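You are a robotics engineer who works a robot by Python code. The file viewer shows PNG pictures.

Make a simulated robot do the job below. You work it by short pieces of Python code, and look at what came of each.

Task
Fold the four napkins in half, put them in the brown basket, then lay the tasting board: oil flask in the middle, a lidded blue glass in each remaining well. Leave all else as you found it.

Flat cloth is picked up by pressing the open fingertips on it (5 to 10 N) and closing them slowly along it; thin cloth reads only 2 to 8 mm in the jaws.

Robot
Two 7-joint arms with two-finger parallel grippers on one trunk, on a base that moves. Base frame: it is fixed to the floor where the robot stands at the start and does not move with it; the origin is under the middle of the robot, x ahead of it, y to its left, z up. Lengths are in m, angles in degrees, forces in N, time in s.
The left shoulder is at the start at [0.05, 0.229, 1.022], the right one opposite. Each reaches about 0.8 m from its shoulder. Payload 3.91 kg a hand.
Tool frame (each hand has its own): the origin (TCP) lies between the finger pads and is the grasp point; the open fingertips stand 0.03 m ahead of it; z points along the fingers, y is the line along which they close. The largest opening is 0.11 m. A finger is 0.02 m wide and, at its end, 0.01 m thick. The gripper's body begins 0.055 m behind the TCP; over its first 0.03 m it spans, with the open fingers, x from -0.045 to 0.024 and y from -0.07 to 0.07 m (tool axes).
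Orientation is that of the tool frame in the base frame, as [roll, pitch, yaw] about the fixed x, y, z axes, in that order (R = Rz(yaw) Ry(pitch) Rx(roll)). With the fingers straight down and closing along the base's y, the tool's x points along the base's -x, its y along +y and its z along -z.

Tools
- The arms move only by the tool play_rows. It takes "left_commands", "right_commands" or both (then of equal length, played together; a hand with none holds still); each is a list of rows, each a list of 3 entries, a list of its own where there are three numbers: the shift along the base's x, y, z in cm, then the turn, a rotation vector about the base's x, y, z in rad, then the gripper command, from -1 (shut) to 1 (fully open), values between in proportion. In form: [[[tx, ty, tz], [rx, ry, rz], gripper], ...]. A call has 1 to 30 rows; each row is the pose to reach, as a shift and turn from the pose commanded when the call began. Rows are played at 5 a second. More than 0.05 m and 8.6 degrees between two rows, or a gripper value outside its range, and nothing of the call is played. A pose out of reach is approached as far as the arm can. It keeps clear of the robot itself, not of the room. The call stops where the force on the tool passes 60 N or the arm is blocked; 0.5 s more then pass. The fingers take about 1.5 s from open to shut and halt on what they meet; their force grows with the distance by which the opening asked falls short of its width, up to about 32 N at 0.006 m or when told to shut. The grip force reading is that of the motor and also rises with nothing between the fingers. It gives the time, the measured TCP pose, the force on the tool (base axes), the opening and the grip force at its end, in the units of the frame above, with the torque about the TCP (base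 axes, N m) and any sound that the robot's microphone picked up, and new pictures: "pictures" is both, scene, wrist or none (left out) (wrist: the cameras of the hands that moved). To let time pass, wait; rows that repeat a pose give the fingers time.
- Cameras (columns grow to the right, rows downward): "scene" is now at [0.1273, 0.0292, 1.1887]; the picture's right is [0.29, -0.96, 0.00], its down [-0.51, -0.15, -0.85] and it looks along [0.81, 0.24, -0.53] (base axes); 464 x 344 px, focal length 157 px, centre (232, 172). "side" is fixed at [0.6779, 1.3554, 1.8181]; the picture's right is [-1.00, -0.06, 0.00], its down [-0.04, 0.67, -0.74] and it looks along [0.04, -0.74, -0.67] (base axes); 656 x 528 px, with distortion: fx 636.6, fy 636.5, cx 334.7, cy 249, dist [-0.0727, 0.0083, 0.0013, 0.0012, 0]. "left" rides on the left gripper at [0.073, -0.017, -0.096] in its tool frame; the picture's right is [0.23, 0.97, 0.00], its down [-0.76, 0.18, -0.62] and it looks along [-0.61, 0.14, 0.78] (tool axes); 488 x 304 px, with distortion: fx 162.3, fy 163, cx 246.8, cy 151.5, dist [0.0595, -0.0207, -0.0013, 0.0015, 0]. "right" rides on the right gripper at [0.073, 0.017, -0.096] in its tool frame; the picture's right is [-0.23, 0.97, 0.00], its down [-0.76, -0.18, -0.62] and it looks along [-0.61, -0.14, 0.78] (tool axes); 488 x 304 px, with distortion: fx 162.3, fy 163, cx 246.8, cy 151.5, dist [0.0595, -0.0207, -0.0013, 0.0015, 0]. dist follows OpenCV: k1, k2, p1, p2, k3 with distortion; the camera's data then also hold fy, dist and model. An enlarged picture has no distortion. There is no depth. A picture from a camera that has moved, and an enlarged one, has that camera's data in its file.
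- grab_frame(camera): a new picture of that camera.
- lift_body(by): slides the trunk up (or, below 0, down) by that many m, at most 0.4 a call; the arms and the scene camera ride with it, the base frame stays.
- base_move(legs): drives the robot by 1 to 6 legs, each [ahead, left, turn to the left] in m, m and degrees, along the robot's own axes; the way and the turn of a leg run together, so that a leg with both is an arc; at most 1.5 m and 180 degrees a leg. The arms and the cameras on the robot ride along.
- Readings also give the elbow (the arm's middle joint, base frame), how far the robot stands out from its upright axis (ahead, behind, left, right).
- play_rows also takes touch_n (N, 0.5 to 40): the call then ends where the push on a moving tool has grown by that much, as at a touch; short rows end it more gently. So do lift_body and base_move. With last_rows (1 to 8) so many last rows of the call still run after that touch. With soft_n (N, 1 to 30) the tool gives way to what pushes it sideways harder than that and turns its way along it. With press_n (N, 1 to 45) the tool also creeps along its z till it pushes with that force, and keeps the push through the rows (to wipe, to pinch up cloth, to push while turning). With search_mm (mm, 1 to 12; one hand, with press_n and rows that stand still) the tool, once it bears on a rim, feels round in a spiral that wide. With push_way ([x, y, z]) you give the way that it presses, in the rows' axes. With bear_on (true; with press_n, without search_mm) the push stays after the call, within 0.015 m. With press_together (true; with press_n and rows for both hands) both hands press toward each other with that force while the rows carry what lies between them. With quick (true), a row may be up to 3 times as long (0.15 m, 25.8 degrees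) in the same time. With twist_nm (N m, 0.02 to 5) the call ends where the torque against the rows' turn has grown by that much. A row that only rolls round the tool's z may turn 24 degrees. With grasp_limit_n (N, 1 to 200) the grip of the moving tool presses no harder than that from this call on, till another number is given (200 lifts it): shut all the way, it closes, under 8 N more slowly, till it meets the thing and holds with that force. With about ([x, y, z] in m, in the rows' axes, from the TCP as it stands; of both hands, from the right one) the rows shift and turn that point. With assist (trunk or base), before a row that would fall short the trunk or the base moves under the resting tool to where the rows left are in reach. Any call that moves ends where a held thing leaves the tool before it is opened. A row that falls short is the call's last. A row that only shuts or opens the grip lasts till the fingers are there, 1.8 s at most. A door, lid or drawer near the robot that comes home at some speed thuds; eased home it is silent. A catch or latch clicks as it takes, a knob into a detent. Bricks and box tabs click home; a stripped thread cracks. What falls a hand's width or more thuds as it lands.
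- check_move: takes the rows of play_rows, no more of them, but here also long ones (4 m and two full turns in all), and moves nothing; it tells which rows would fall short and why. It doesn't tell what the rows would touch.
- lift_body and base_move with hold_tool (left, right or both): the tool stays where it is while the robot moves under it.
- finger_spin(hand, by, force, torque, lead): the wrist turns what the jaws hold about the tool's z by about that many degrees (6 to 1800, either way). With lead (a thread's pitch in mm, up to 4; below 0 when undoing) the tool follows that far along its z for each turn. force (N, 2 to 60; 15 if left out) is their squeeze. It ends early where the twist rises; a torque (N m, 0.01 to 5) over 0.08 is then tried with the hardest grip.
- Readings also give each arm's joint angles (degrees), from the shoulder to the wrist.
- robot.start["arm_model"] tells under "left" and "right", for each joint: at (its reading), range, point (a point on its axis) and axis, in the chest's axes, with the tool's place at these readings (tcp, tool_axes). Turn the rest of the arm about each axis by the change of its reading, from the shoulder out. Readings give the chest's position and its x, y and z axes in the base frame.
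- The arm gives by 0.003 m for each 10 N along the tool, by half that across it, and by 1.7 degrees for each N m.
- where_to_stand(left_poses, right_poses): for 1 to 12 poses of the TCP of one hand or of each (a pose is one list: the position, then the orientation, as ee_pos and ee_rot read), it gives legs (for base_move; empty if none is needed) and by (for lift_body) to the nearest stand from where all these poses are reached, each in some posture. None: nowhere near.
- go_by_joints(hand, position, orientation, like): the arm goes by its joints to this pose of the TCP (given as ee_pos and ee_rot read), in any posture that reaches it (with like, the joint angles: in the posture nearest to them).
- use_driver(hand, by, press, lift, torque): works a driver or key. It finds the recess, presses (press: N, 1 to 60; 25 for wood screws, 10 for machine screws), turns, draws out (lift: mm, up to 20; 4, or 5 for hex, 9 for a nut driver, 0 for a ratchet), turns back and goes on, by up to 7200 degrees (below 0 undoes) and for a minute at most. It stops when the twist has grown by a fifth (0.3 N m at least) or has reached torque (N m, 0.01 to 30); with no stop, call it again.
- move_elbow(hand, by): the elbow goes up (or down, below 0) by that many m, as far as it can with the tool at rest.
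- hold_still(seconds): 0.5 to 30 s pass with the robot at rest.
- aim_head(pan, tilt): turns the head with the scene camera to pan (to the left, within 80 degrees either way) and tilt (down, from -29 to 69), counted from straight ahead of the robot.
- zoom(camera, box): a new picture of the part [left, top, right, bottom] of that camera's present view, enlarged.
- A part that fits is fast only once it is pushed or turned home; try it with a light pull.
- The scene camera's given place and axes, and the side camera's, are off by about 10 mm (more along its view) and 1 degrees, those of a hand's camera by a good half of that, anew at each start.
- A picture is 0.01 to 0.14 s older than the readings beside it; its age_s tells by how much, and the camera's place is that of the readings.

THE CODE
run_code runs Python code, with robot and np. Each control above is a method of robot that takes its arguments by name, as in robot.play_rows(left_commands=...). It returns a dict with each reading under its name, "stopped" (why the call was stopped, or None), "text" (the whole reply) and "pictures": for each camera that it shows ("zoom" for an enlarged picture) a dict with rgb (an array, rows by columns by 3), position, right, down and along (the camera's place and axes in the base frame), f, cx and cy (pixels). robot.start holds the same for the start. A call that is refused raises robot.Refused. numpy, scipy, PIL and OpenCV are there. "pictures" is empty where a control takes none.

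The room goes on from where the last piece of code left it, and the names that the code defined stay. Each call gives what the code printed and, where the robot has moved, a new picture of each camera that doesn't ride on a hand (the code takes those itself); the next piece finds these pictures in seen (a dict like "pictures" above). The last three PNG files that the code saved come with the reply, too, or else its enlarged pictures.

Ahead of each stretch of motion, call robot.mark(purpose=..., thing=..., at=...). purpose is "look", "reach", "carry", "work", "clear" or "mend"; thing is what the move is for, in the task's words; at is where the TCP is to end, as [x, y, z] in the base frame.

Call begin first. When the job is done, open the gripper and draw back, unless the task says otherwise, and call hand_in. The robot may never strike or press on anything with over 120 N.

Request:
begin()

```text
The code runs in /workdir/runs/start0.
time: 0.0
left_ee_pos: [0.4953, 0.2997, 1.076]
left_ee_rot: [179.8, -0.1, -179.5]
left_wrist_force: [0.0, 0.0, 0.0]
left_ft_torque: [0.0, 0.0, 0.0]
left_finger_gap: 0.1099
left_gripper_force: 0.1
left_joint angles: [118.1, 44.0, -89.1, 73.5, -75.5, 115.3, -146.6]
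left_elbow: [0.2589, 0.4299, 1.1341]
right_ee_pos: [0.3566, -0.4167, 0.9961]
right_ee_rot: [179.6, 0.2, 179.8]
right_wrist_force: [0.0, 0.0, 0.0]
right_ft_torque: [0.0, 0.0, 0.0]
right_finger_gap: 0.1099
right_gripper_force: 0.0
right_joint angles: [1.0, 118.1, 9.4, 107.0, -59.8, 90.6, -160.5]
right_elbow: [0.0671, -0.5011, 1.1722]
trunk travel left (down, up): [-0.242, 0.261]
robot x, y, heading: [0.0001, -0.0007, 0.2]
stands out: [0.54, 0.3, 0.49, 0.57]
chest position: [-0.0001, -0.0001, 1.0223]
chest axes: [[1.0, 0.0, 0.0], [0.0, 1.0, 0.0], [0.0, 0.0, 1.0]]
head pan, tilt: [16.6, 32.2]
at 0 s; pictures: scene, side
```

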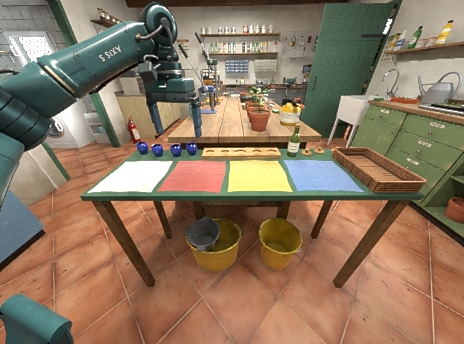

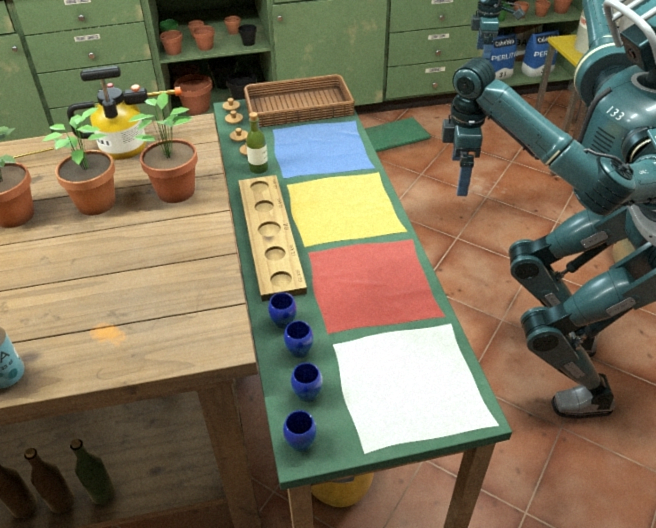

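```python
import numpy as np, cv2, json
from PIL import Image
print(robot.start.keys())
for k,v in robot.start.items():
    if k not in('pictures','text'): print(k, v)
for c,p in robot.start['pictures'].items():
    print(c,{k:(v if k!='rgb' else v.shape) for k,v in p.items()})
z1=robot.zoom(camera='side',box=[200,60,380,210])
z2=robot.zoom(camera='side',box=[220,160,400,310])
z3=robot.zoom(camera='side',box=[230,280,430,480])
for z in (z1,z2,z3): print({k:(v if k!='rgb' else v.shape) for k,v in z['pictures']['zoom'].items()})
```

```text
dict_keys(['stopped', 'text', 'time', 'left_ee_pos', 'left_ee_rot', 'left_wrist_force', 'left_ft_torque', 'left_finger_gap', 'left_gripper_force', 'left_joint angles', 'left_elbow', 'right_ee_pos', 'right_ee_rot', 'right_wrist_force', 'right_ft_torque', 'right_finger_gap', 'right_gripper_force', 'right_joint angles', 'right_elbow', 'trunk travel left (down, up)', 'robot x, y, heading', 'stands out', 'chest position', 'chest axes', 'head pan, tilt', 'pictures', 'arm_model'])
stopped None
time 0.0
left_ee_pos [0.4953, 0.2997, 1.076]
left_ee_rot [179.8, -0.1, -179.5]
left_wrist_force [0.0, 0.0, 0.0]
left_ft_torque [0.0, 0.0, 0.0]
left_finger_gap 0.1099
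left_gripper_force 0.1
left_joint angles [118.1, 44.0, -89.1, 73.5, -75.5, 115.3, -146.6]
left_elbow [0.2589, 0.4299, 1.1341]
right_ee_pos [0.3566, -0.4167, 0.9961]
right_ee_rot [179.6, 0.2, 179.8]
right_wrist_force [0.0, 0.0, 0.0]
right_ft_torque [0.0, 0.0, 0.0]
right_finger_gap 0.1099
right_gripper_force 0.0
right_joint angles [1.0, 118.1, 9.4, 107.0, -59.8, 90.6, -160.5]
right_elbow [0.0671, -0.5011, 1.1722]
trunk travel left (down, up) [-0.242, 0.261]
robot x, y, heading [0.0001, -0.0007, 0.2]
stands out [0.54, 0.3, 0.49, 0.57]
chest position [-0.0001, -0.0001, 1.0223]
chest axes [[1.0, 0.0, 0.0], [0.0, 1.0, 0.0], [0.0, 0.0, 1.0]]
head pan, tilt [16.6, 32.2]
arm_model {'left': {'at': [118.14, 43.96, -89.06, 73.54, -75.51, 115.26, -146.55], 'range': [[-66.0, 170.0], [-23.0, 147.0], [-147.0, 147.0], [2.0, 144.0], [-164.0, 164.0], [-115.0, 115.0], [-172.0, 172.0]], 'point': [[0.05, 0.1646, 0.0], [0.05, 0.229, 0.0], [0.109, 0.2936, 0.0316], [0.2588, 0.4298, 0.1121], [0.3405, 0.3998, 0.1573], [0.4954, 0.2992, 0.2438], [0.4954, 0.2994, 0.1888]], 'axis': [[0.0, -1.0, 0.0], [-0.4716, 0.0, 0.8818], [-0.6347, -0.6942, -0.3394], [0.4816, -0.0119, -0.8763], [-0.7594, 0.4934, -0.424], [0.544, 0.8391, 0.0021], [0.0013, -0.0034, 1.0]], 'slides': [False, False, False, False, False, False, False], 'tcp': [0.4952, 0.2998, 0.0538], 'tool_axes': [[-1.0, -0.0086, 0.0013], [-0.0086, 1.0, 0.0034], [-0.0013, 0.0034, -1.0]]}, 'right': {'at': [0.95, 118.15, 9.39, 106.95, -59.82, 90.62, -160.48], 'range': [[-66.0, 170.0], [-23.0, 147.0], [-147.0, 147.0], [2.0, 144.0], [-164.0, 164.0], [-115.0, 115.0], [-172.0, 172.0]], 'point': [[0.05, -0.1646, 0.0], [0.05, -0.229, 0.0], [0.0493, -0.311, 0.0439], [0.0672, -0.5008, 0.1494], [0.1634, -0.4855, 0.1609], [0.3559, -0.418, 0.1641], [0.3561, -0.4176,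 0.1091]], 'axis': [[0.0, -1.0, 0.0], [-0.9999, 0.0, -0.0167], [-0.0079, -0.8817, 0.4717], [-0.1776, 0.4655, 0.8671], [0.9436, 0.3307, 0.0157], [-0.3308, 0.9437, 0.0054], [0.0029, 0.0067, -1.0]], 'slides': [False, False, False, False, False, False, False], 'tcp': [0.3565, -0.4167, -0.0259], 'tool_axes': [[-1.0, 0.0036, -0.0029], [0.0036, 1.0, 0.0068], [0.0029, 0.0067, -1.0]]}}
scene {'position': array([0.1273, 0.0292, 1.1887]), 'right': array([ 0.2856, -0.9584,  0.    ]), 'down': array([-0.5108, -0.1522, -0.8461]), 'along': array([ 0.8109,  0.2416, -0.533 ]), 'f': 156.6, 'cx': 232.0, 'cy': 172.0, 'age_s': 0.069, 'rgb': (344, 464, 3)}
right {'position': array([ 0.2835, -0.4   ,  1.0911]), 'right': array([0.2301, 0.9731, 0.0077]), 'down': array([ 0.7597, -0.1847,  0.6235]), 'along': array([ 0.6082, -0.1376, -0.7818]), 'f': 162.3, 'cx': 246.8, 'cy': 151.5, 'fy': 163.0, 'dist': array([ 0.0595, -0.0207, -0.0013,  0.0015,  0.    ]), 'model': 'radial', 'age_s': 0.079, 'rgb': (304, 488, 3)}
left {'position': array([0.4226, 0.2817, 1.1718]), 'right': array([-0.2362,  0.9716,  0.0045]), 'down': array([0.7613, 0.1822, 0.6223]), 'along': array([ 0.6038,  0.1504, -0.7828]), 'f': 162.3, 'cx': 246.8, 'cy': 151.5, 'fy': 163.0, 'dist': array([ 0.0595, -0.0207, -0.0013,  0.0015,  0.    ]), 'model': 'radial', 'age_s': 0.065, 'rgb': (304, 488, 3)}
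side {'position': array([0.6779, 1.3554, 1.8181]), 'right': array([-0.9983, -0.0588,  0.    ]), 'down': array([-0.0394,  0.6693, -0.7419]), 'along': array([ 0.0436, -0.7406, -0.6705]), 'f': 636.6, 'cx': 334.7, 'cy': 249.0, 'fy': 636.5, 'dist': array([-0.0727,  0.0083,  0.0013,  0.0012,  0.    ]), 'model': 'radial', 'age_s': 0.091, 'rgb': (528, 656, 3)}
{'position': array([0.6779, 1.3554, 1.8181]), 'right': array([-0.9983, -0.0588,  0.    ]), 'down': array([-0.0394,  0.6693, -0.7419]), 'along': array([ 0.0436, -0.7406, -0.6705]), 'f': 2206.1, 'cx': 485.2, 'cy': 662.6, 'age_s': 0.091, 'rgb': (527, 656, 3)}
{'position': array([0.6779, 1.3554, 1.8181]), 'right': array([-0.9983, -0.0588,  0.    ]), 'down': array([-0.0394,  0.6693, -0.7419]), 'along': array([ 0.0436, -0.7406, -0.6705]), 'f': 2228.2, 'cx': 415.0, 'cy': 313.1, 'age_s': 0.091, 'rgb': (527, 656, 3)}
{'position': array([0.6779, 1.3554, 1.8181]), 'right': array([-0.9983, -0.0588,  0.    ]), 'down': array([-0.0394,  0.6693, -0.7419]), 'along': array([ 0.0436, -0.7406, -0.6705]), 'f': 1658.5, 'cx': 340.8, 'cy': -81.0, 'age_s': 0.091, 'rgb': (527, 656, 3)}
at 0 s; pictures: 002_zoom.png, 003_zoom.png, 004_zoom.png
```

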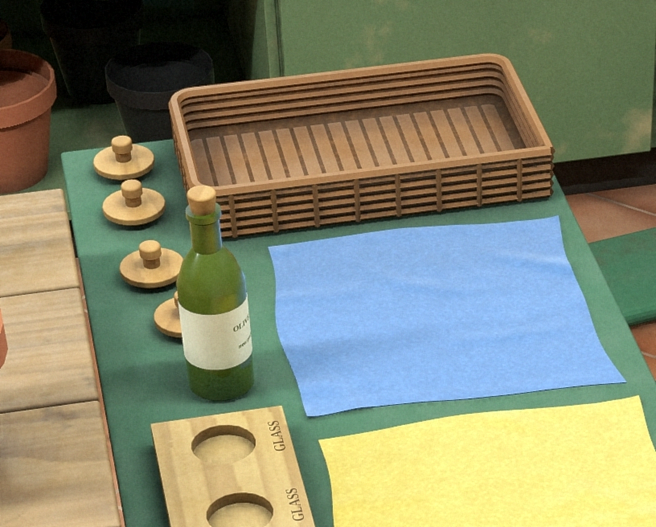

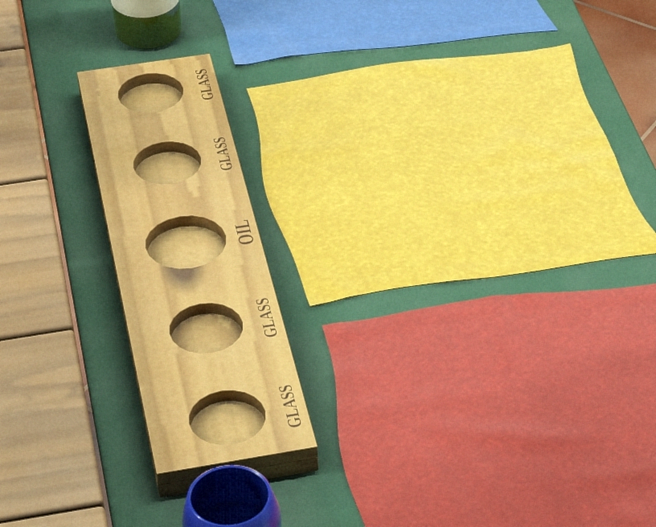

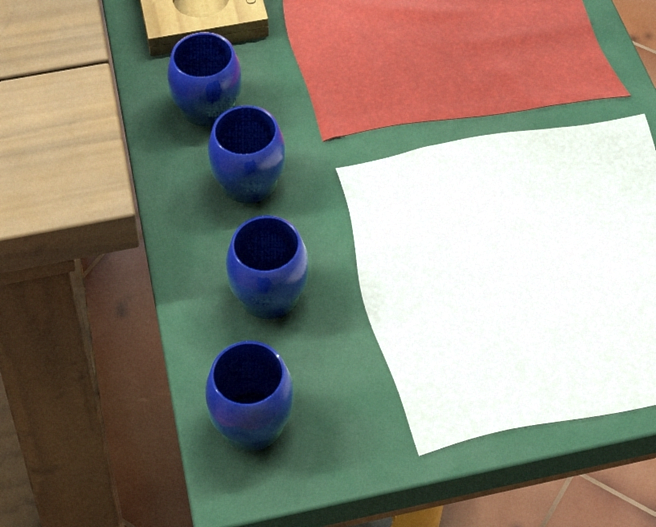

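```python
Z={}
Z['side1'],Z['side2'],Z['side3']=[z['pictures']['zoom'] for z in (z1,z2,z3)]
Z['sc1']=robot.zoom(camera='scene',box=[70,120,220,230])['pictures']['zoom']
Z['sc2']=robot.zoom(camera='scene',box=[180,110,330,220])['pictures']['zoom']
Z['sc3']=robot.zoom(camera='scene',box=[280,110,430,220])['pictures']['zoom']
for k in ('sc1','sc2','sc3'): print({a:(v if a!='rgb' else v.shape) for a,v in Z[k].items()})
```

```text
{'position': array([0.1273, 0.0292, 1.1887]), 'right': array([ 0.2856, -0.9584,  0.    ]), 'down': array([-0.5108, -0.1522, -0.8461]), 'along': array([ 0.8109,  0.2416, -0.533 ]), 'f': 484.5, 'cx': 501.1, 'cy': 162.7, 'age_s': 0.069, 'rgb': (344, 464, 3)}
{'position': array([0.1273, 0.0292, 1.1887]), 'right': array([ 0.2856, -0.9584,  0.    ]), 'down': array([-0.5108, -0.1522, -0.8461]), 'along': array([ 0.8109,  0.2416, -0.533 ]), 'f': 484.5, 'cx': 160.9, 'cy': 193.7, 'age_s': 0.069, 'rgb': (344, 464, 3)}
{'position': array([0.1273, 0.0292, 1.1887]), 'right': array([ 0.2856, -0.9584,  0.    ]), 'down': array([-0.5108, -0.1522, -0.8461]), 'along': array([ 0.8109,  0.2416, -0.533 ]), 'f': 484.5, 'cx': -148.5, 'cy': 193.7, 'age_s': 0.069, 'rgb': (344, 464, 3)}
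at 0 s; pictures: 005_zoom.png, 006_zoom.png, 007_zoom.png
```

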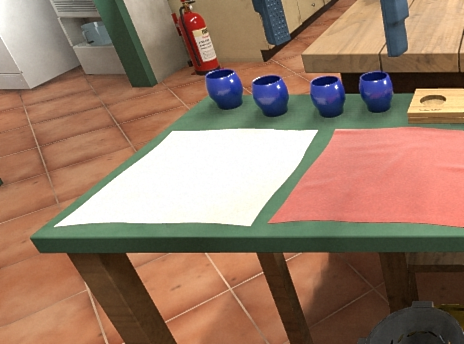

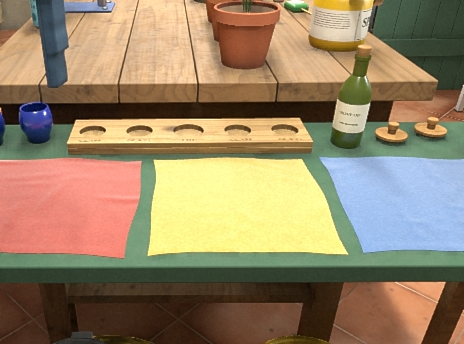

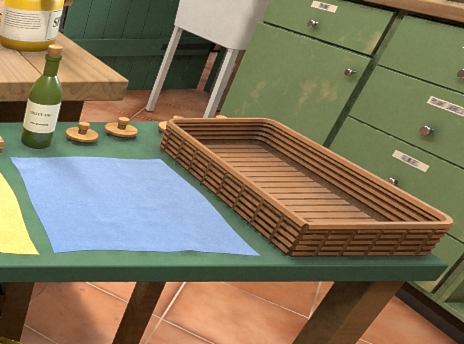

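```python
def save(p,name,s=1):
    im=Image.fromarray(p['rgb'] if isinstance(p,dict) else p)
    if s!=1: im=im.resize((int(im.width*s),int(im.height*s)),Image.LANCZOS)
    im.save(name)
S=robot.start['pictures']
save(S['left'],'l.png',2);save(S['right'],'r.png',2);save(S['side'],'s.png',2)
```

```text
at 0 s; pictures: l.png, r.png, s.png
```

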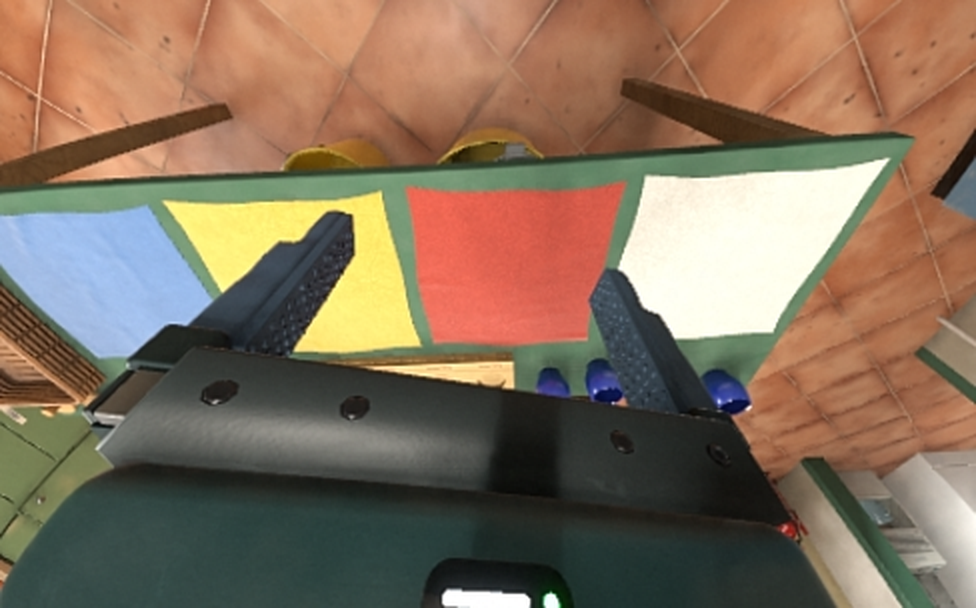

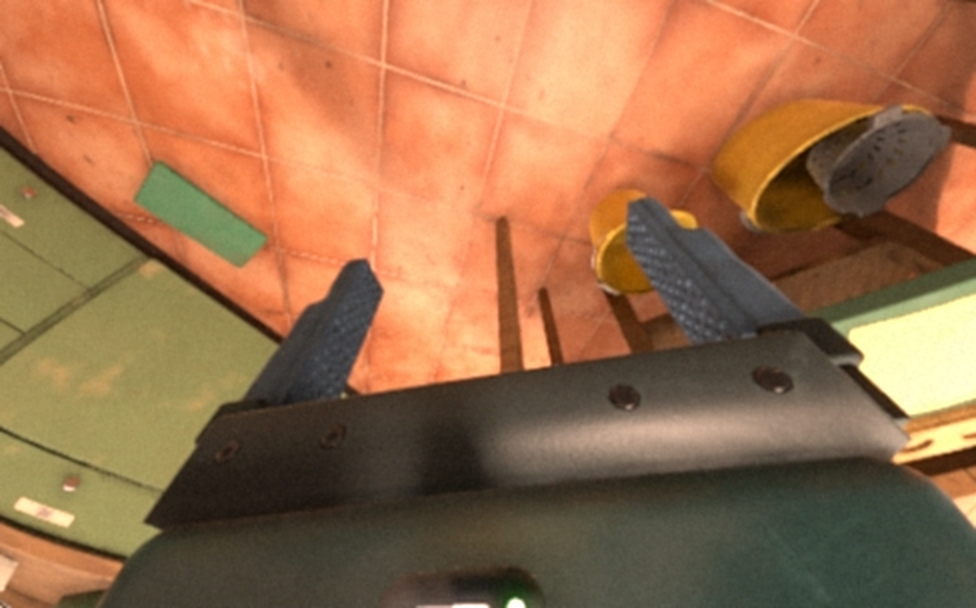

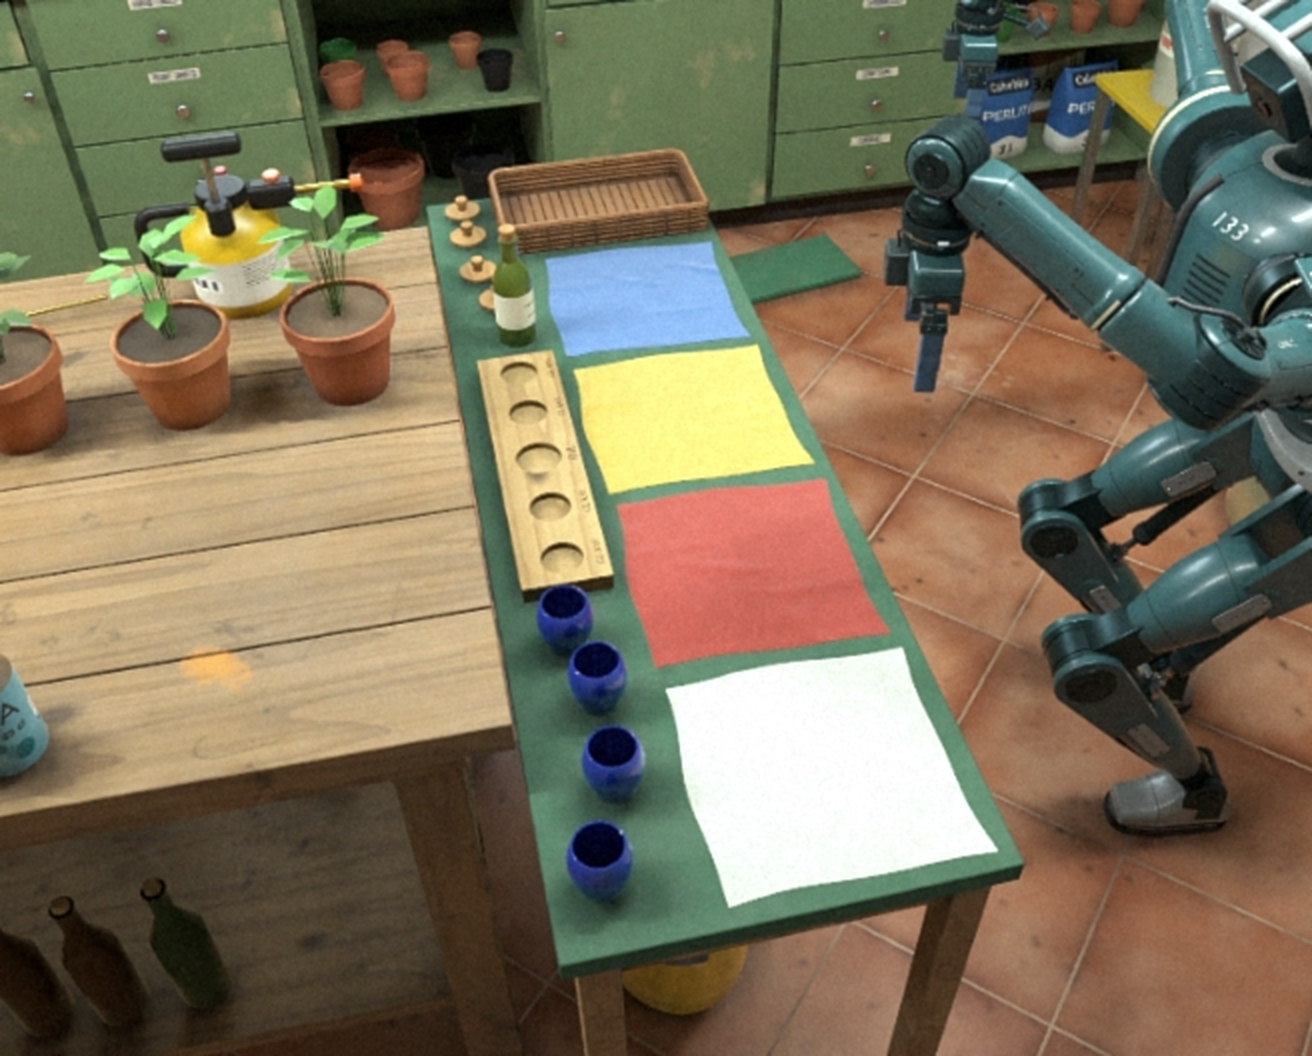

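```python
def ray(p,u,v):
    fx=p['f'];fy=p.get('fy',fx)
    if p.get('dist') is not None:
        K=np.array([[fx,0,p['cx']],[0,fy,p['cy']],[0,0,1.]])
        x,y=cv2.undistortPointsIter(np.array([[[u,v]]],float),K,np.array(p['dist'],float),None,None,(3,100,1e-10))[0,0]
    else: x,y=(u-p['cx'])/fx,(v-p['cy'])/fy
    d=np.array(p['right'])*x+np.array(p['down'])*y+np.array(p['along'])
    return np.array(p['position'],float),d/np.linalg.norm(d)
def onz(p,u,v,z):
    o,d=ray(p,u,v);return o+d*(z-o[2])/d[2]
def tri(*obs):
    A=np.zeros((3,3));b=np.zeros(3);R=[ray(*o) for o in obs]
    for o,d in R:
        M=np.eye(3)-np.outer(d,d);A+=M;b+=M@o
    x=np.linalg.solve(A,b)
    return x,[float(np.linalg.norm(np.cross(x-o,d))) for o,d in R]
def proj(p,X):
    X=np.atleast_2d(X)-np.array(p['position'])
    x=X@np.array(p['right']);y=X@np.array(p['down']);z=X@np.array(p['along'])
    x=x/z;y=y/z
    if p.get('dist') is not None:
        k1,k2,p1,p2,k3=p['dist'];r2=x*x+y*y;g=1+k1*r2+k2*r2**2+k3*r2**3
        x,y=x*g+2*p1*x*y+p2*(r2+2*x*x),y*g+p1*(r2+2*y*y)+2*p2*x*y
    return np.stack([x*p['f']+p['cx'],y*p.get('fy',p['f'])+p['cy']],1)
np.set_printoptions(precision=4,suppress=True,linewidth=150)
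sd=S['side'];L=S['left']
pts={
'w_near_left':[(sd,996/2,852/2),(Z['sc1'],54,226),(L,890/2,158/2)],
'w_near_right':[(Z['side3'],645,114),(Z['sc1'],251,225),(L,646/2,176/2)],
'w_far_left':[(Z['side3'],420,455),(Z['sc1'],172,131),(L,773/2,332/2)],
'w_far_right':[(Z['side3'],336,168),(Z['sc1'],318,130)],
'r_near_left':[(Z['side3'],630,96),(Z['sc1'],269,222),(L,626/2,182/2)],
'r_far_left':[(Z['side3'],325,141),(Z['sc1'],336,129),(L,587/2,340/2)],
'r_near_right':[(sd,826/2,480/2),(Z['sc2'],124,258),(L,407/2,187/2)],
'r_far_right':[(Z['side2'],323,325),(Z['sc2'],142,161),(L,434/2,343/2)],
'y_near_left':[(sd,813/2,462/2),(Z['sc2'],148,255),(L,382/2,192/2)],
'y_far_left':[(Z['side2'],310,305),(Z['sc2'],154,159),(L,421/2,347/2)],
'y_near_right':[(Z['side2'],570,44),(Z['sc2'],348,254),(L,163/2,201/2)],
'y_far_right':[(Z['side2'],247,89),(Z['sc2'],302,159)],
'b_near_left':[(Z['side1'],626,382),(Z['sc2'],363,251),(L,149/2,207/2)],
'b_far_left':[(Z['side1'],308,416),(Z['sc2'],319,157)],
'b_near_right':[(Z['side1'],558,216),(Z['sc3'],260,255)],
'b_far_right':[(Z['side1'],269,247),(Z['sc3'],159,159)],
'table_near_left':[(sd,1022/2,864/2),(Z['sc1'],31,237),(L,913/2,138/2)],
}
for k,o in pts.items():
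    x,e=tri(*o);print(k,x,np.round(e,4))
```

```text
w_near_left [0.4204 0.7012 0.8035] [0.0032 0.0054 0.0064]
w_near_right [0.4893 0.4631 0.8087] [0.0042 0.0071 0.0083]
w_far_left [0.6595 0.7687 0.8031] [0.0009 0.0052 0.0052]
w_far_right [0.7286 0.527  0.8031] [0.0026 0.0026]
r_near_left [0.4999 0.4451 0.8093] [0.004  0.0071 0.0082]
r_far_left [0.7395 0.5047 0.8067] [0.0031 0.006  0.0062]
r_near_right [0.5606 0.2101 0.8102] [0.0077 0.0089 0.0116]
r_far_right [0.8023 0.2683 0.8097] [0.0078 0.0078 0.0106]
y_near_left [0.5739 0.1828 0.8116] [0.0096 0.0091 0.0121]
y_far_left [0.8131 0.2502 0.8111] [0.0075 0.0077 0.01  ]
y_near_right [ 0.6447 -0.0544  0.8106] [0.013  0.0074 0.0151]
y_far_right [0.8828 0.0049 0.8104] [0.0053 0.0053]
b_near_left [ 0.6554 -0.072   0.8112] [0.0132 0.0076 0.0158]
b_far_left [ 0.8941 -0.0221  0.8129] [0.0059 0.0059]
b_near_right [ 0.7117 -0.3201  0.817 ] [0.0073 0.0073]
b_far_right [ 0.9563 -0.2602  0.8144] [0.0067 0.0067]
table_near_left [0.3985 0.7106 0.8006] [0.0042 0.0048 0.0066]
at 0 s; pictures: none, as the robot has not moved
```

```python
Z['hand_side']=robot.zoom(camera='side',box=[410,50,550,205])['pictures']['zoom']
Z['hand_sc']=robot.zoom(camera='scene',box=[110,0,250,150])['pictures']['zoom']
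Z['legs']=robot.zoom(camera='side',box=[440,170,656,430])['pictures']['zoom']
```

```text
at 0 s; pictures: 008_zoom.png, 009_zoom.png, 010_zoom.png
```

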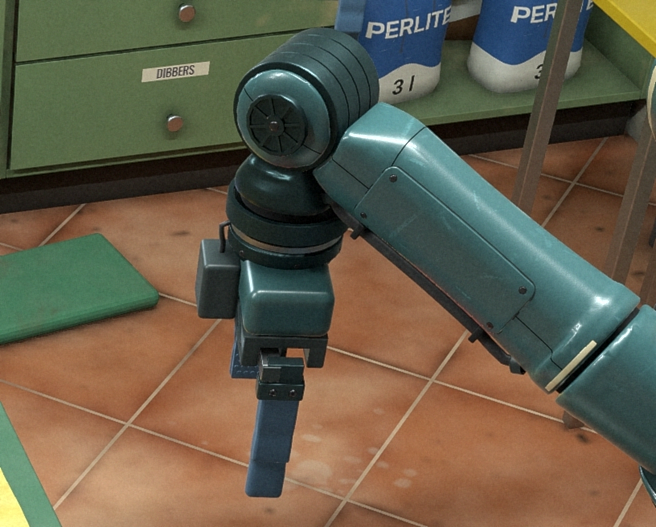

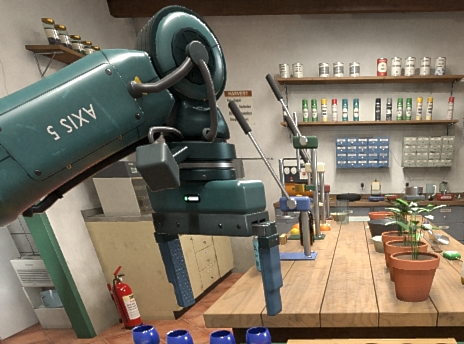

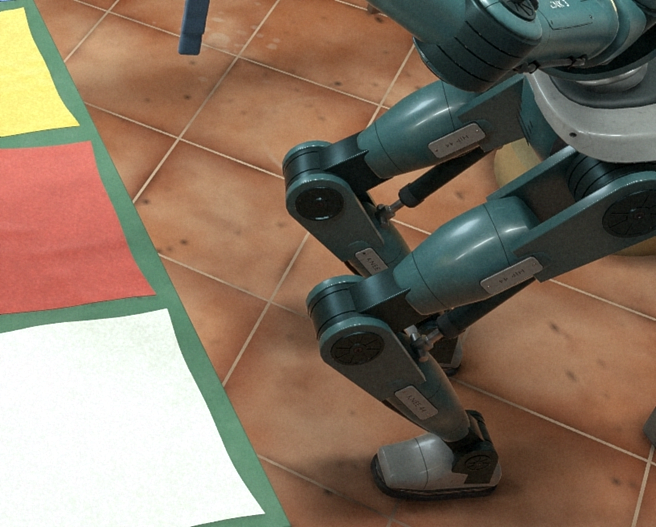

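```python
from scipy.spatial.transform import Rotation as Rot
def Rm(rpy): return Rot.from_euler('xyz',rpy,degrees=True).as_matrix()
def overlay(p,P,name,s=2,lines=()):
    im=cv2.resize(np.ascontiguousarray(p['rgb']),None,fx=s,fy=s,interpolation=cv2.INTER_CUBIC)
    if len(P):
      for u,v in proj(p,np.array(P)):
        cv2.circle(im,(int(round((u+.5)*s-.5)),int(round((v+.5)*s-.5))),3,(255,0,0),-1)
    for ln in lines:
        q=(proj(p,np.array(ln))+.5)*s-.5
        cv2.polylines(im,[np.round(q*16).astype(np.int32)],False,(255,0,255),1,cv2.LINE_AA,4)
    Image.fromarray(im).save(name)
st=robot.start
t=np.array(st['left_ee_pos']);R=Rm(st['left_ee_rot'])
loc=[[0,0,0],[.01,.055,.03],[-.01,.055,.03],[.01,-.055,.03],[-.01,-.055,.03],[.073,-.017,-.096],[0,0,-.19],[-.045,.07,-.055],[.024,.07,-.055],[-.045,-.07,-.055],[.024,-.07,-.055]]
P=[t+R@np.array(l) for l in loc]
overlay(Z['hand_side'],P,'a.png');overlay(Z['hand_sc'],P,'b.png')
```

```text
at 0 s; pictures: a.png, b.png
```

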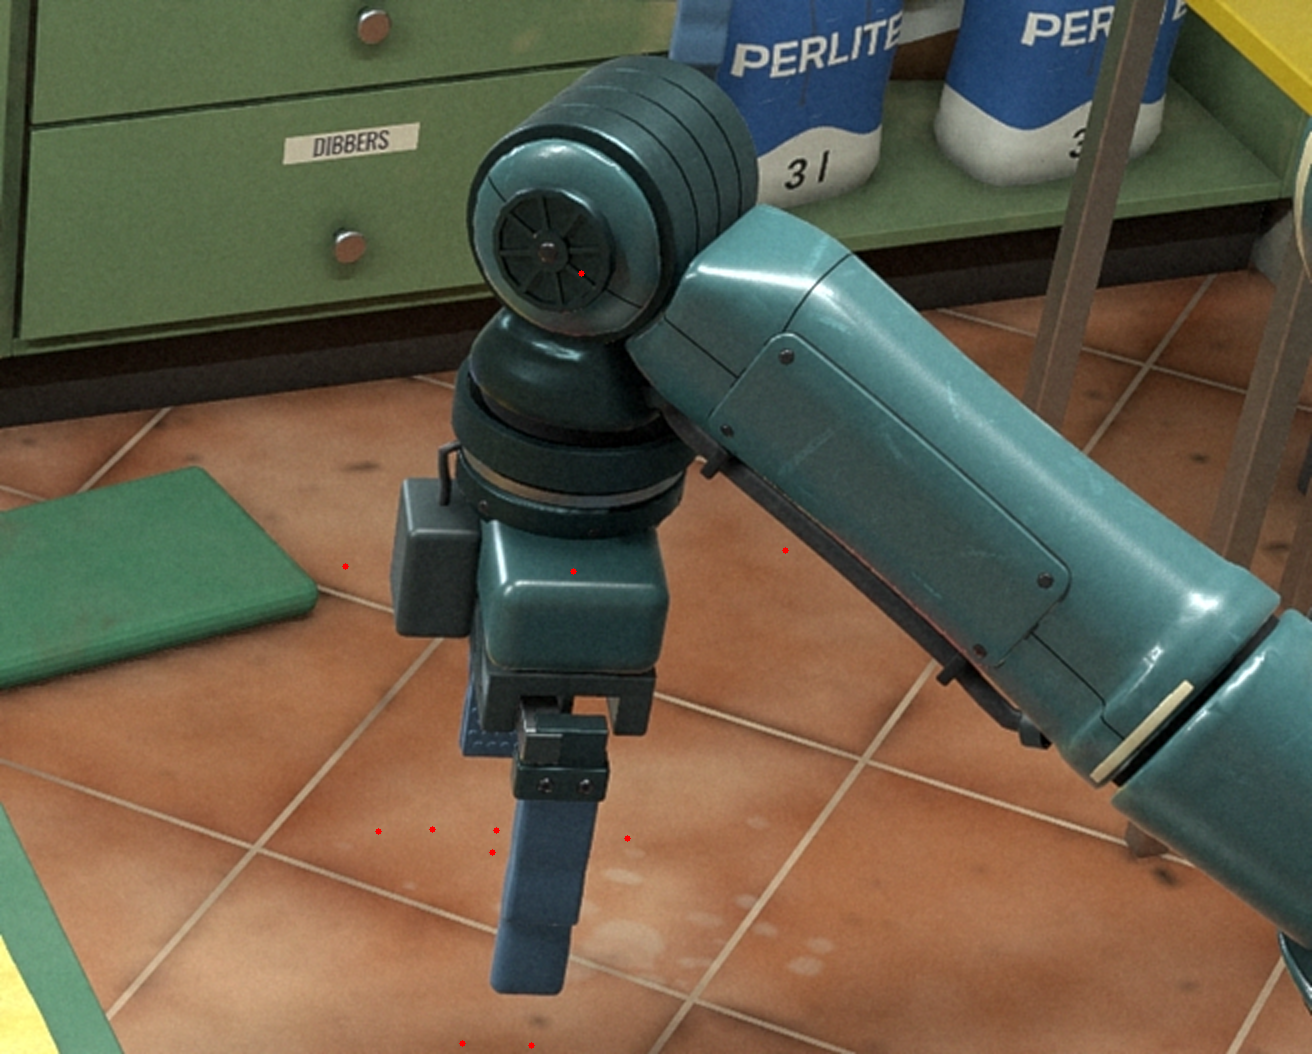

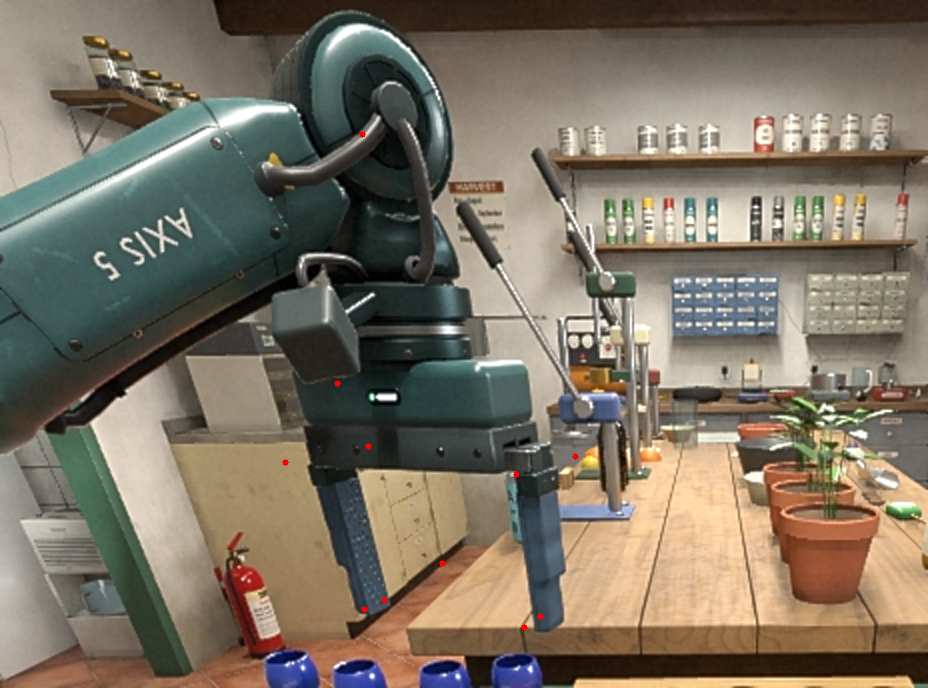

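```python
from scipy.optimize import least_squares
AM=robot.start['arm_model']
def fk(hand,q,full=False):
    m=AM[hand];R=np.eye(3);t=np.zeros(3);pts=[]
    for i in range(7):
        a=np.array(m['axis'][i]);a=a/np.linalg.norm(a);p=np.array(m['point'][i])
        pts.append(R@p+t)
        Ri=Rot.from_rotvec(a*np.radians(q[i]-m['at'][i])).as_matrix()
        t=R@(p-Ri@p)+t;R=R@Ri
    tcp=R@np.array(m['tcp'])+t;Rt=R@np.array(m['tool_axes']).T
    return (tcp,Rt,np.array(pts)) if full else (tcp,Rt)
def ik(hand,p,Rt,q0,w=0.002):
    rg=np.array(AM[hand]['range']);q0=np.clip(np.array(q0,float),rg[:,0]+1e-3,rg[:,1]-1e-3)
    def f(q):
        t,R=fk(hand,q)
        return np.r_[(t-p)*100,Rot.from_matrix(R@Rt.T).as_rotvec()*30,(q-q0)*w]
    r=least_squares(f,q0,bounds=(rg[:,0],rg[:,1]))
    return r.x,np.linalg.norm(r.fun[:3])/100,np.degrees(np.linalg.norm(r.fun[3:6])/30)
print(fk('left',AM['left']['at'],True))
_,_,pp=fk('left',AM['left']['at'],True);print(np.linalg.norm(pp[3]-pp[1]),np.linalg.norm(pp[5]-pp[3]))

def adj(p,d):
    q=dict(p);Rr=Rot.from_rotvec(d[3:]).as_matrix()
    B=np.array([p['right'],p['down'],p['along']],float).T
    B2=B@Rr
    q['right'],q['down'],q['along']=B2.T
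    q['position']=np.array(p['position'])+B@d[:3]
    return q
def camname(p):
    for n in S:
        if np.allclose(p['position'],S[n]['position']): return n
names=list(pts)
X0=np.array([tri(*pts[k])[0] for k in names])
# fingertip anchors (left hand): outer lower edge of near finger in side view, inner lower edges in scene view
anch=[(t+R@np.array([0,.065,.03]),(Z['hand_side'],526/2,993/2)),
      (t+R@np.array([0,-.060,.03]),(Z['hand_sc'],546/2,629/2)),
      (t+R@np.array([0,.055,.03]),(Z['hand_sc'],379/2,612/2)),
      (t+R@np.array([0,.055,.03]),(L,604/2,272/2)),]
cams=['side','scene','left']
def res(x):
    D={c:x[6*i:6*i+6] for i,c in enumerate(cams)};h=x[18];XY=x[19:].reshape(-1,2);r=[]
    for k,xy in zip(names,XY):
        for p,u,v in pts[k]:
            n=camname(p);f0=S[n]['f']
            r+=list((proj(adj(p,D[n]),[*xy,h])[0]-[u,v])/p['f']*f0/(0.6 if n!='scene' else 0.4))
    for Xa,(p,u,v) in anch[:3]:
        n=camname(p);dd=np.linalg.norm(Xa-p['position'])
        r+=list((proj(adj(p,D[n]),Xa)[0]-[u,v])/p['f']*dd/0.003)
    for c in cams:
        s=1 if c!='left' else .6
        r+=list(D[c][:3]/(np.array([.006,.006,.01])*s))+list(D[c][3:]/(np.radians(.7)*s))
    return np.array(r)
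r=least_squares(res,np.r_[np.zeros(18),.805,X0[:,:2].ravel()])
CAL={c:r.x[6*i:6*i+6] for i,c in enumerate(cams)};H=r.x[18];print(CAL,H,np.abs(r.fun).max(),r.cost)
NP={k:np.r_[xy,H] for k,xy in zip(names,r.x[19:].reshape(-1,2))}
a=NP['b_near_right']-NP['w_near_left'];print(np.degrees(np.arctan2(a[0],-a[1])))
sdc=adj(sd,CAL['side'])
tc=[onz(sdc,u/2,v/2,H) for u,v in[(1022,864),(559,965),(427,206)]];print(tc)
a=tc[2]-tc[1];print(np.degrees(np.arctan2(a[0],-a[1])));a=tc[1]-tc[0];print(np.degrees(np.arctan2(a[1],a[0])))
for k in NP: print(k,NP[k])
```

```text
(array([0.4952, 0.2998, 0.0538]), array([[-1.    , -0.0086, -0.0013],
       [-0.0086,  1.    ,  0.0034],
       [ 0.0013,  0.0034, -1.    ]]), array([[0.05  , 0.1646, 0.    ],
       [0.05  , 0.229 , 0.    ],
       [0.109 , 0.2936, 0.0316],
       [0.2588, 0.4298, 0.1121],
       [0.3405, 0.3998, 0.1573],
       [0.4954, 0.2992, 0.2438],
       [0.4954, 0.2994, 0.1888]]))
0.3106195261087107 0.3006340133783934
{'side': array([ 0.0008,  0.0015, -0.0033, -0.0136, -0.0077,  0.0004]), 'scene': array([-0.0018, -0.0045,  0.0059, -0.0027, -0.0094,  0.0068]), 'left': array([ 0.0007,  0.0009, -0.0037,  0.004 , -0.0014,  0.0049])} 0.79788745598536 1.3223806448453956 11.552158672186577
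16.329693908241634
[array([0.4032, 0.729 , 0.7979]), array([0.8096, 0.8501, 0.7979]), array([ 1.1805, -0.3949,  0.7979])]
16.58756691899454
16.59024859446682
w_near_left [0.4244 0.7186 0.7979]
w_near_right [0.4956 0.4773 0.7979]
w_far_left [0.6664 0.7863 0.7979]
w_far_right [0.7385 0.5464 0.7979]
r_near_left [0.5064 0.4589 0.7979]
r_far_left [0.7493 0.5191 0.7979]
r_near_right [0.5683 0.2178 0.7979]
r_far_right [0.8137 0.2772 0.7979]
y_near_left [0.5821 0.1896 0.7979]
y_far_left [0.825  0.2582 0.7979]
y_near_right [ 0.6527 -0.0506  0.7979]
y_far_right [0.8958 0.0192 0.7979]
b_near_left [ 0.6638 -0.0686  0.7979]
b_far_left [ 0.9081 -0.0094  0.7979]
b_near_right [ 0.7265 -0.3125  0.7979]
b_far_right [ 0.9708 -0.2489  0.7979]
table_near_left [0.4027 0.7273 0.7979]
at 0 s; pictures: none, as the robot has not moved
```

```python
TH=np.radians(16.6);U=np.array([np.cos(TH),np.sin(TH),0]);V=np.array([-np.sin(TH),np.cos(TH),0]);ZZ=np.array([0,0,1.])
TB=np.array([U,V,ZZ]).T
def W(u,v,z): return U*u+V*v+ZZ*z
def T(p): return TB.T@np.array(p)
for k in NP: print(k,T(NP[k]))
print([T(x) for x in tc])
def cs(p): return adj(p,CAL['side'])
def cc(p): return adj(p,CAL['scene'])
def topview(p,u0,u1,v0,v1,z,res=0.001,grid=0.05,name=None):
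    us=np.arange(u1,u0,-res);vs=np.arange(v1,v0,-res)
    vv,uu=np.meshgrid(vs,us)
    X=uu.reshape(-1,1)*U+vv.reshape(-1,1)*V+ZZ*z
    q=proj(p,X).astype(np.float32).reshape(len(us),len(vs),2)
    D=X-p['position'];dz=D@np.array(p['along']);bad=(dz/np.linalg.norm(D,axis=1)<0.45).reshape(len(us),len(vs))
    q[bad]=-10
    im=cv2.remap(np.ascontiguousarray(p['rgb']),q[...,0],q[...,1],cv2.INTER_CUBIC)
    if grid:
        o=im.copy()
        for u in np.arange(np.ceil(u0/grid)*grid,u1,grid):
            y=int(round((u1-u)/res));cv2.line(o,(0,y),(im.shape[1],y),(0,0,0),1)
        for v in np.arange(np.ceil(v0/grid)*grid,v1,grid):
            x=int(round((v1-v)/res));cv2.line(o,(x,0),(x,im.shape[0]),(0,0,0),1)
        im=cv2.addWeighted(im,.7,o,.3,0)
        for u in np.arange(np.ceil(u0/grid)*grid,u1,grid):
            cv2.putText(im,'%.2f'%u,(0,int((u1-u)/res)-2),0,.4,(255,0,255),1)
        for v in np.arange(np.ceil(v0/grid)*grid,v1,grid):
            cv2.putText(im,'%.2f'%v,(int((v1-v)/res)+2,10),0,.35,(255,0,255),1)
    if name: Image.fromarray(im).save(name)
    return im
topview(cs(sd),.5,1.1,-.8,.65,H,name='a.png')
topview(cc(S['scene']),.5,1.1,-.8,.65,H,name='b.png')
# basket
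bk={'rim_near_left':[(cs(Z['side1']),551,149),(cc(Z['sc3']),306,224)],
'rim_far_left':[(cs(Z['side1']),196,190),(cc(Z['sc3']),170,121)],
'rim_near_right':[(cs(Z['side1']),503,55),(cc(Z['sc3']),452,224)],
'rim_far_right':[(cs(Z['side1']),172,93),(cc(Z['sc3']),268,119)],
'cork':[(cs(Z['side1']),201,192),(cc(Z['sc2']),364,46)],
'lid3':[(cs(Z['side1']),149,245),(cc(Z['sc2']),433,118)],
'g1':[(cs(Z['side3']),246,372),(cc(Z['sc1']),222,74)],
'g2':[(cs(Z['side3']),266,242),(cc(Z['sc1']),268,81)],
'g3':[(cs(Z['side3']),245,131),(cc(Z['sc1']),327,82)],
'g4':[(cs(Z['side3']),203,55),(cc(Z['sc1']),375,76)],
'w1':[(cs(Z['side2']),227,417),(cc(Z['sc2']),93,129)],
'w2':[(cs(Z['side2']),206,328),(cc(Z['sc2']),140,129)],
'w3':[(cs(Z['side2']),186,242),(cc(Z['sc2']),189,128)],
'w4':[(cs(Z['side2']),167,162),(cc(Z['sc2']),238,128)],
'w5':[(cs(Z['side2']),150,93),(cc(Z['sc2']),285,128)],
}
for k,o in bk.items():
    x,e=tri(*o);print(k,T(x),np.round(e,4))
```

```text
w_near_left [0.612  0.5674 0.7979]
w_near_right [0.6113 0.3158 0.7979]
w_far_left [0.8633 0.5631 0.7979]
w_far_right [0.8638 0.3127 0.7979]
r_near_left [0.6164 0.2951 0.7979]
r_far_left [0.8664 0.2834 0.7979]
r_near_right [0.6068 0.0464 0.7979]
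r_far_right [0.8589 0.0332 0.7979]
y_near_left [0.612  0.0154 0.7979]
y_far_left [0.8643 0.0118 0.7979]
y_near_right [ 0.611  -0.235   0.7979]
y_far_right [ 0.864  -0.2375  0.7979]
b_near_left [ 0.6165 -0.2553  0.7979]
b_far_left [ 0.8676 -0.2684  0.7979]
b_near_right [ 0.6069 -0.5071  0.7979]
b_far_right [ 0.8592 -0.5158  0.7979]
table_near_left [0.5937 0.582  0.7979]
[array([0.5947, 0.5834, 0.7979]), array([1.0187, 0.5834, 0.7979]), array([ 1.0185, -0.7157,  0.7979])]
rim_near_left [ 0.6059 -0.5394  0.8453] [0.0007 0.0007]
rim_far_left [ 0.9137 -0.5492  0.8415] [0.0004 0.0004]
rim_near_right [ 0.6073 -0.7141  0.8441] [0.0006 0.0006]
rim_far_right [ 0.9134 -0.7159  0.8441] [0.0001 0.0001]
cork [ 0.9266 -0.3285  0.969 ] [0.0001 0.0001]
lid3 [ 0.9613 -0.496   0.8269] [0.0004 0.0004]
g1 [0.9697 0.5109 0.8577] [0.0006 0.0006]
g2 [0.9365 0.4123 0.8575] [0.0001 0.0001]
g3 [0.9327 0.3073 0.8559] [0.0006 0.0006]
g4 [0.951  0.2264 0.8587] [0.0008 0.0008]
w1 [0.9384 0.1242 0.8204] [0.0011 0.0011]
w2 [0.9384 0.0393 0.8195] [0.0012 0.0012]
w3 [ 0.9384 -0.0487  0.8203] [0.0018 0.0018]
w4 [ 0.9383 -0.1373  0.82  ] [0.0012 0.0012]
w5 [ 0.9387 -0.222   0.819 ] [0.0012 0.0012]
at 0 s; pictures: a.png, b.png
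```

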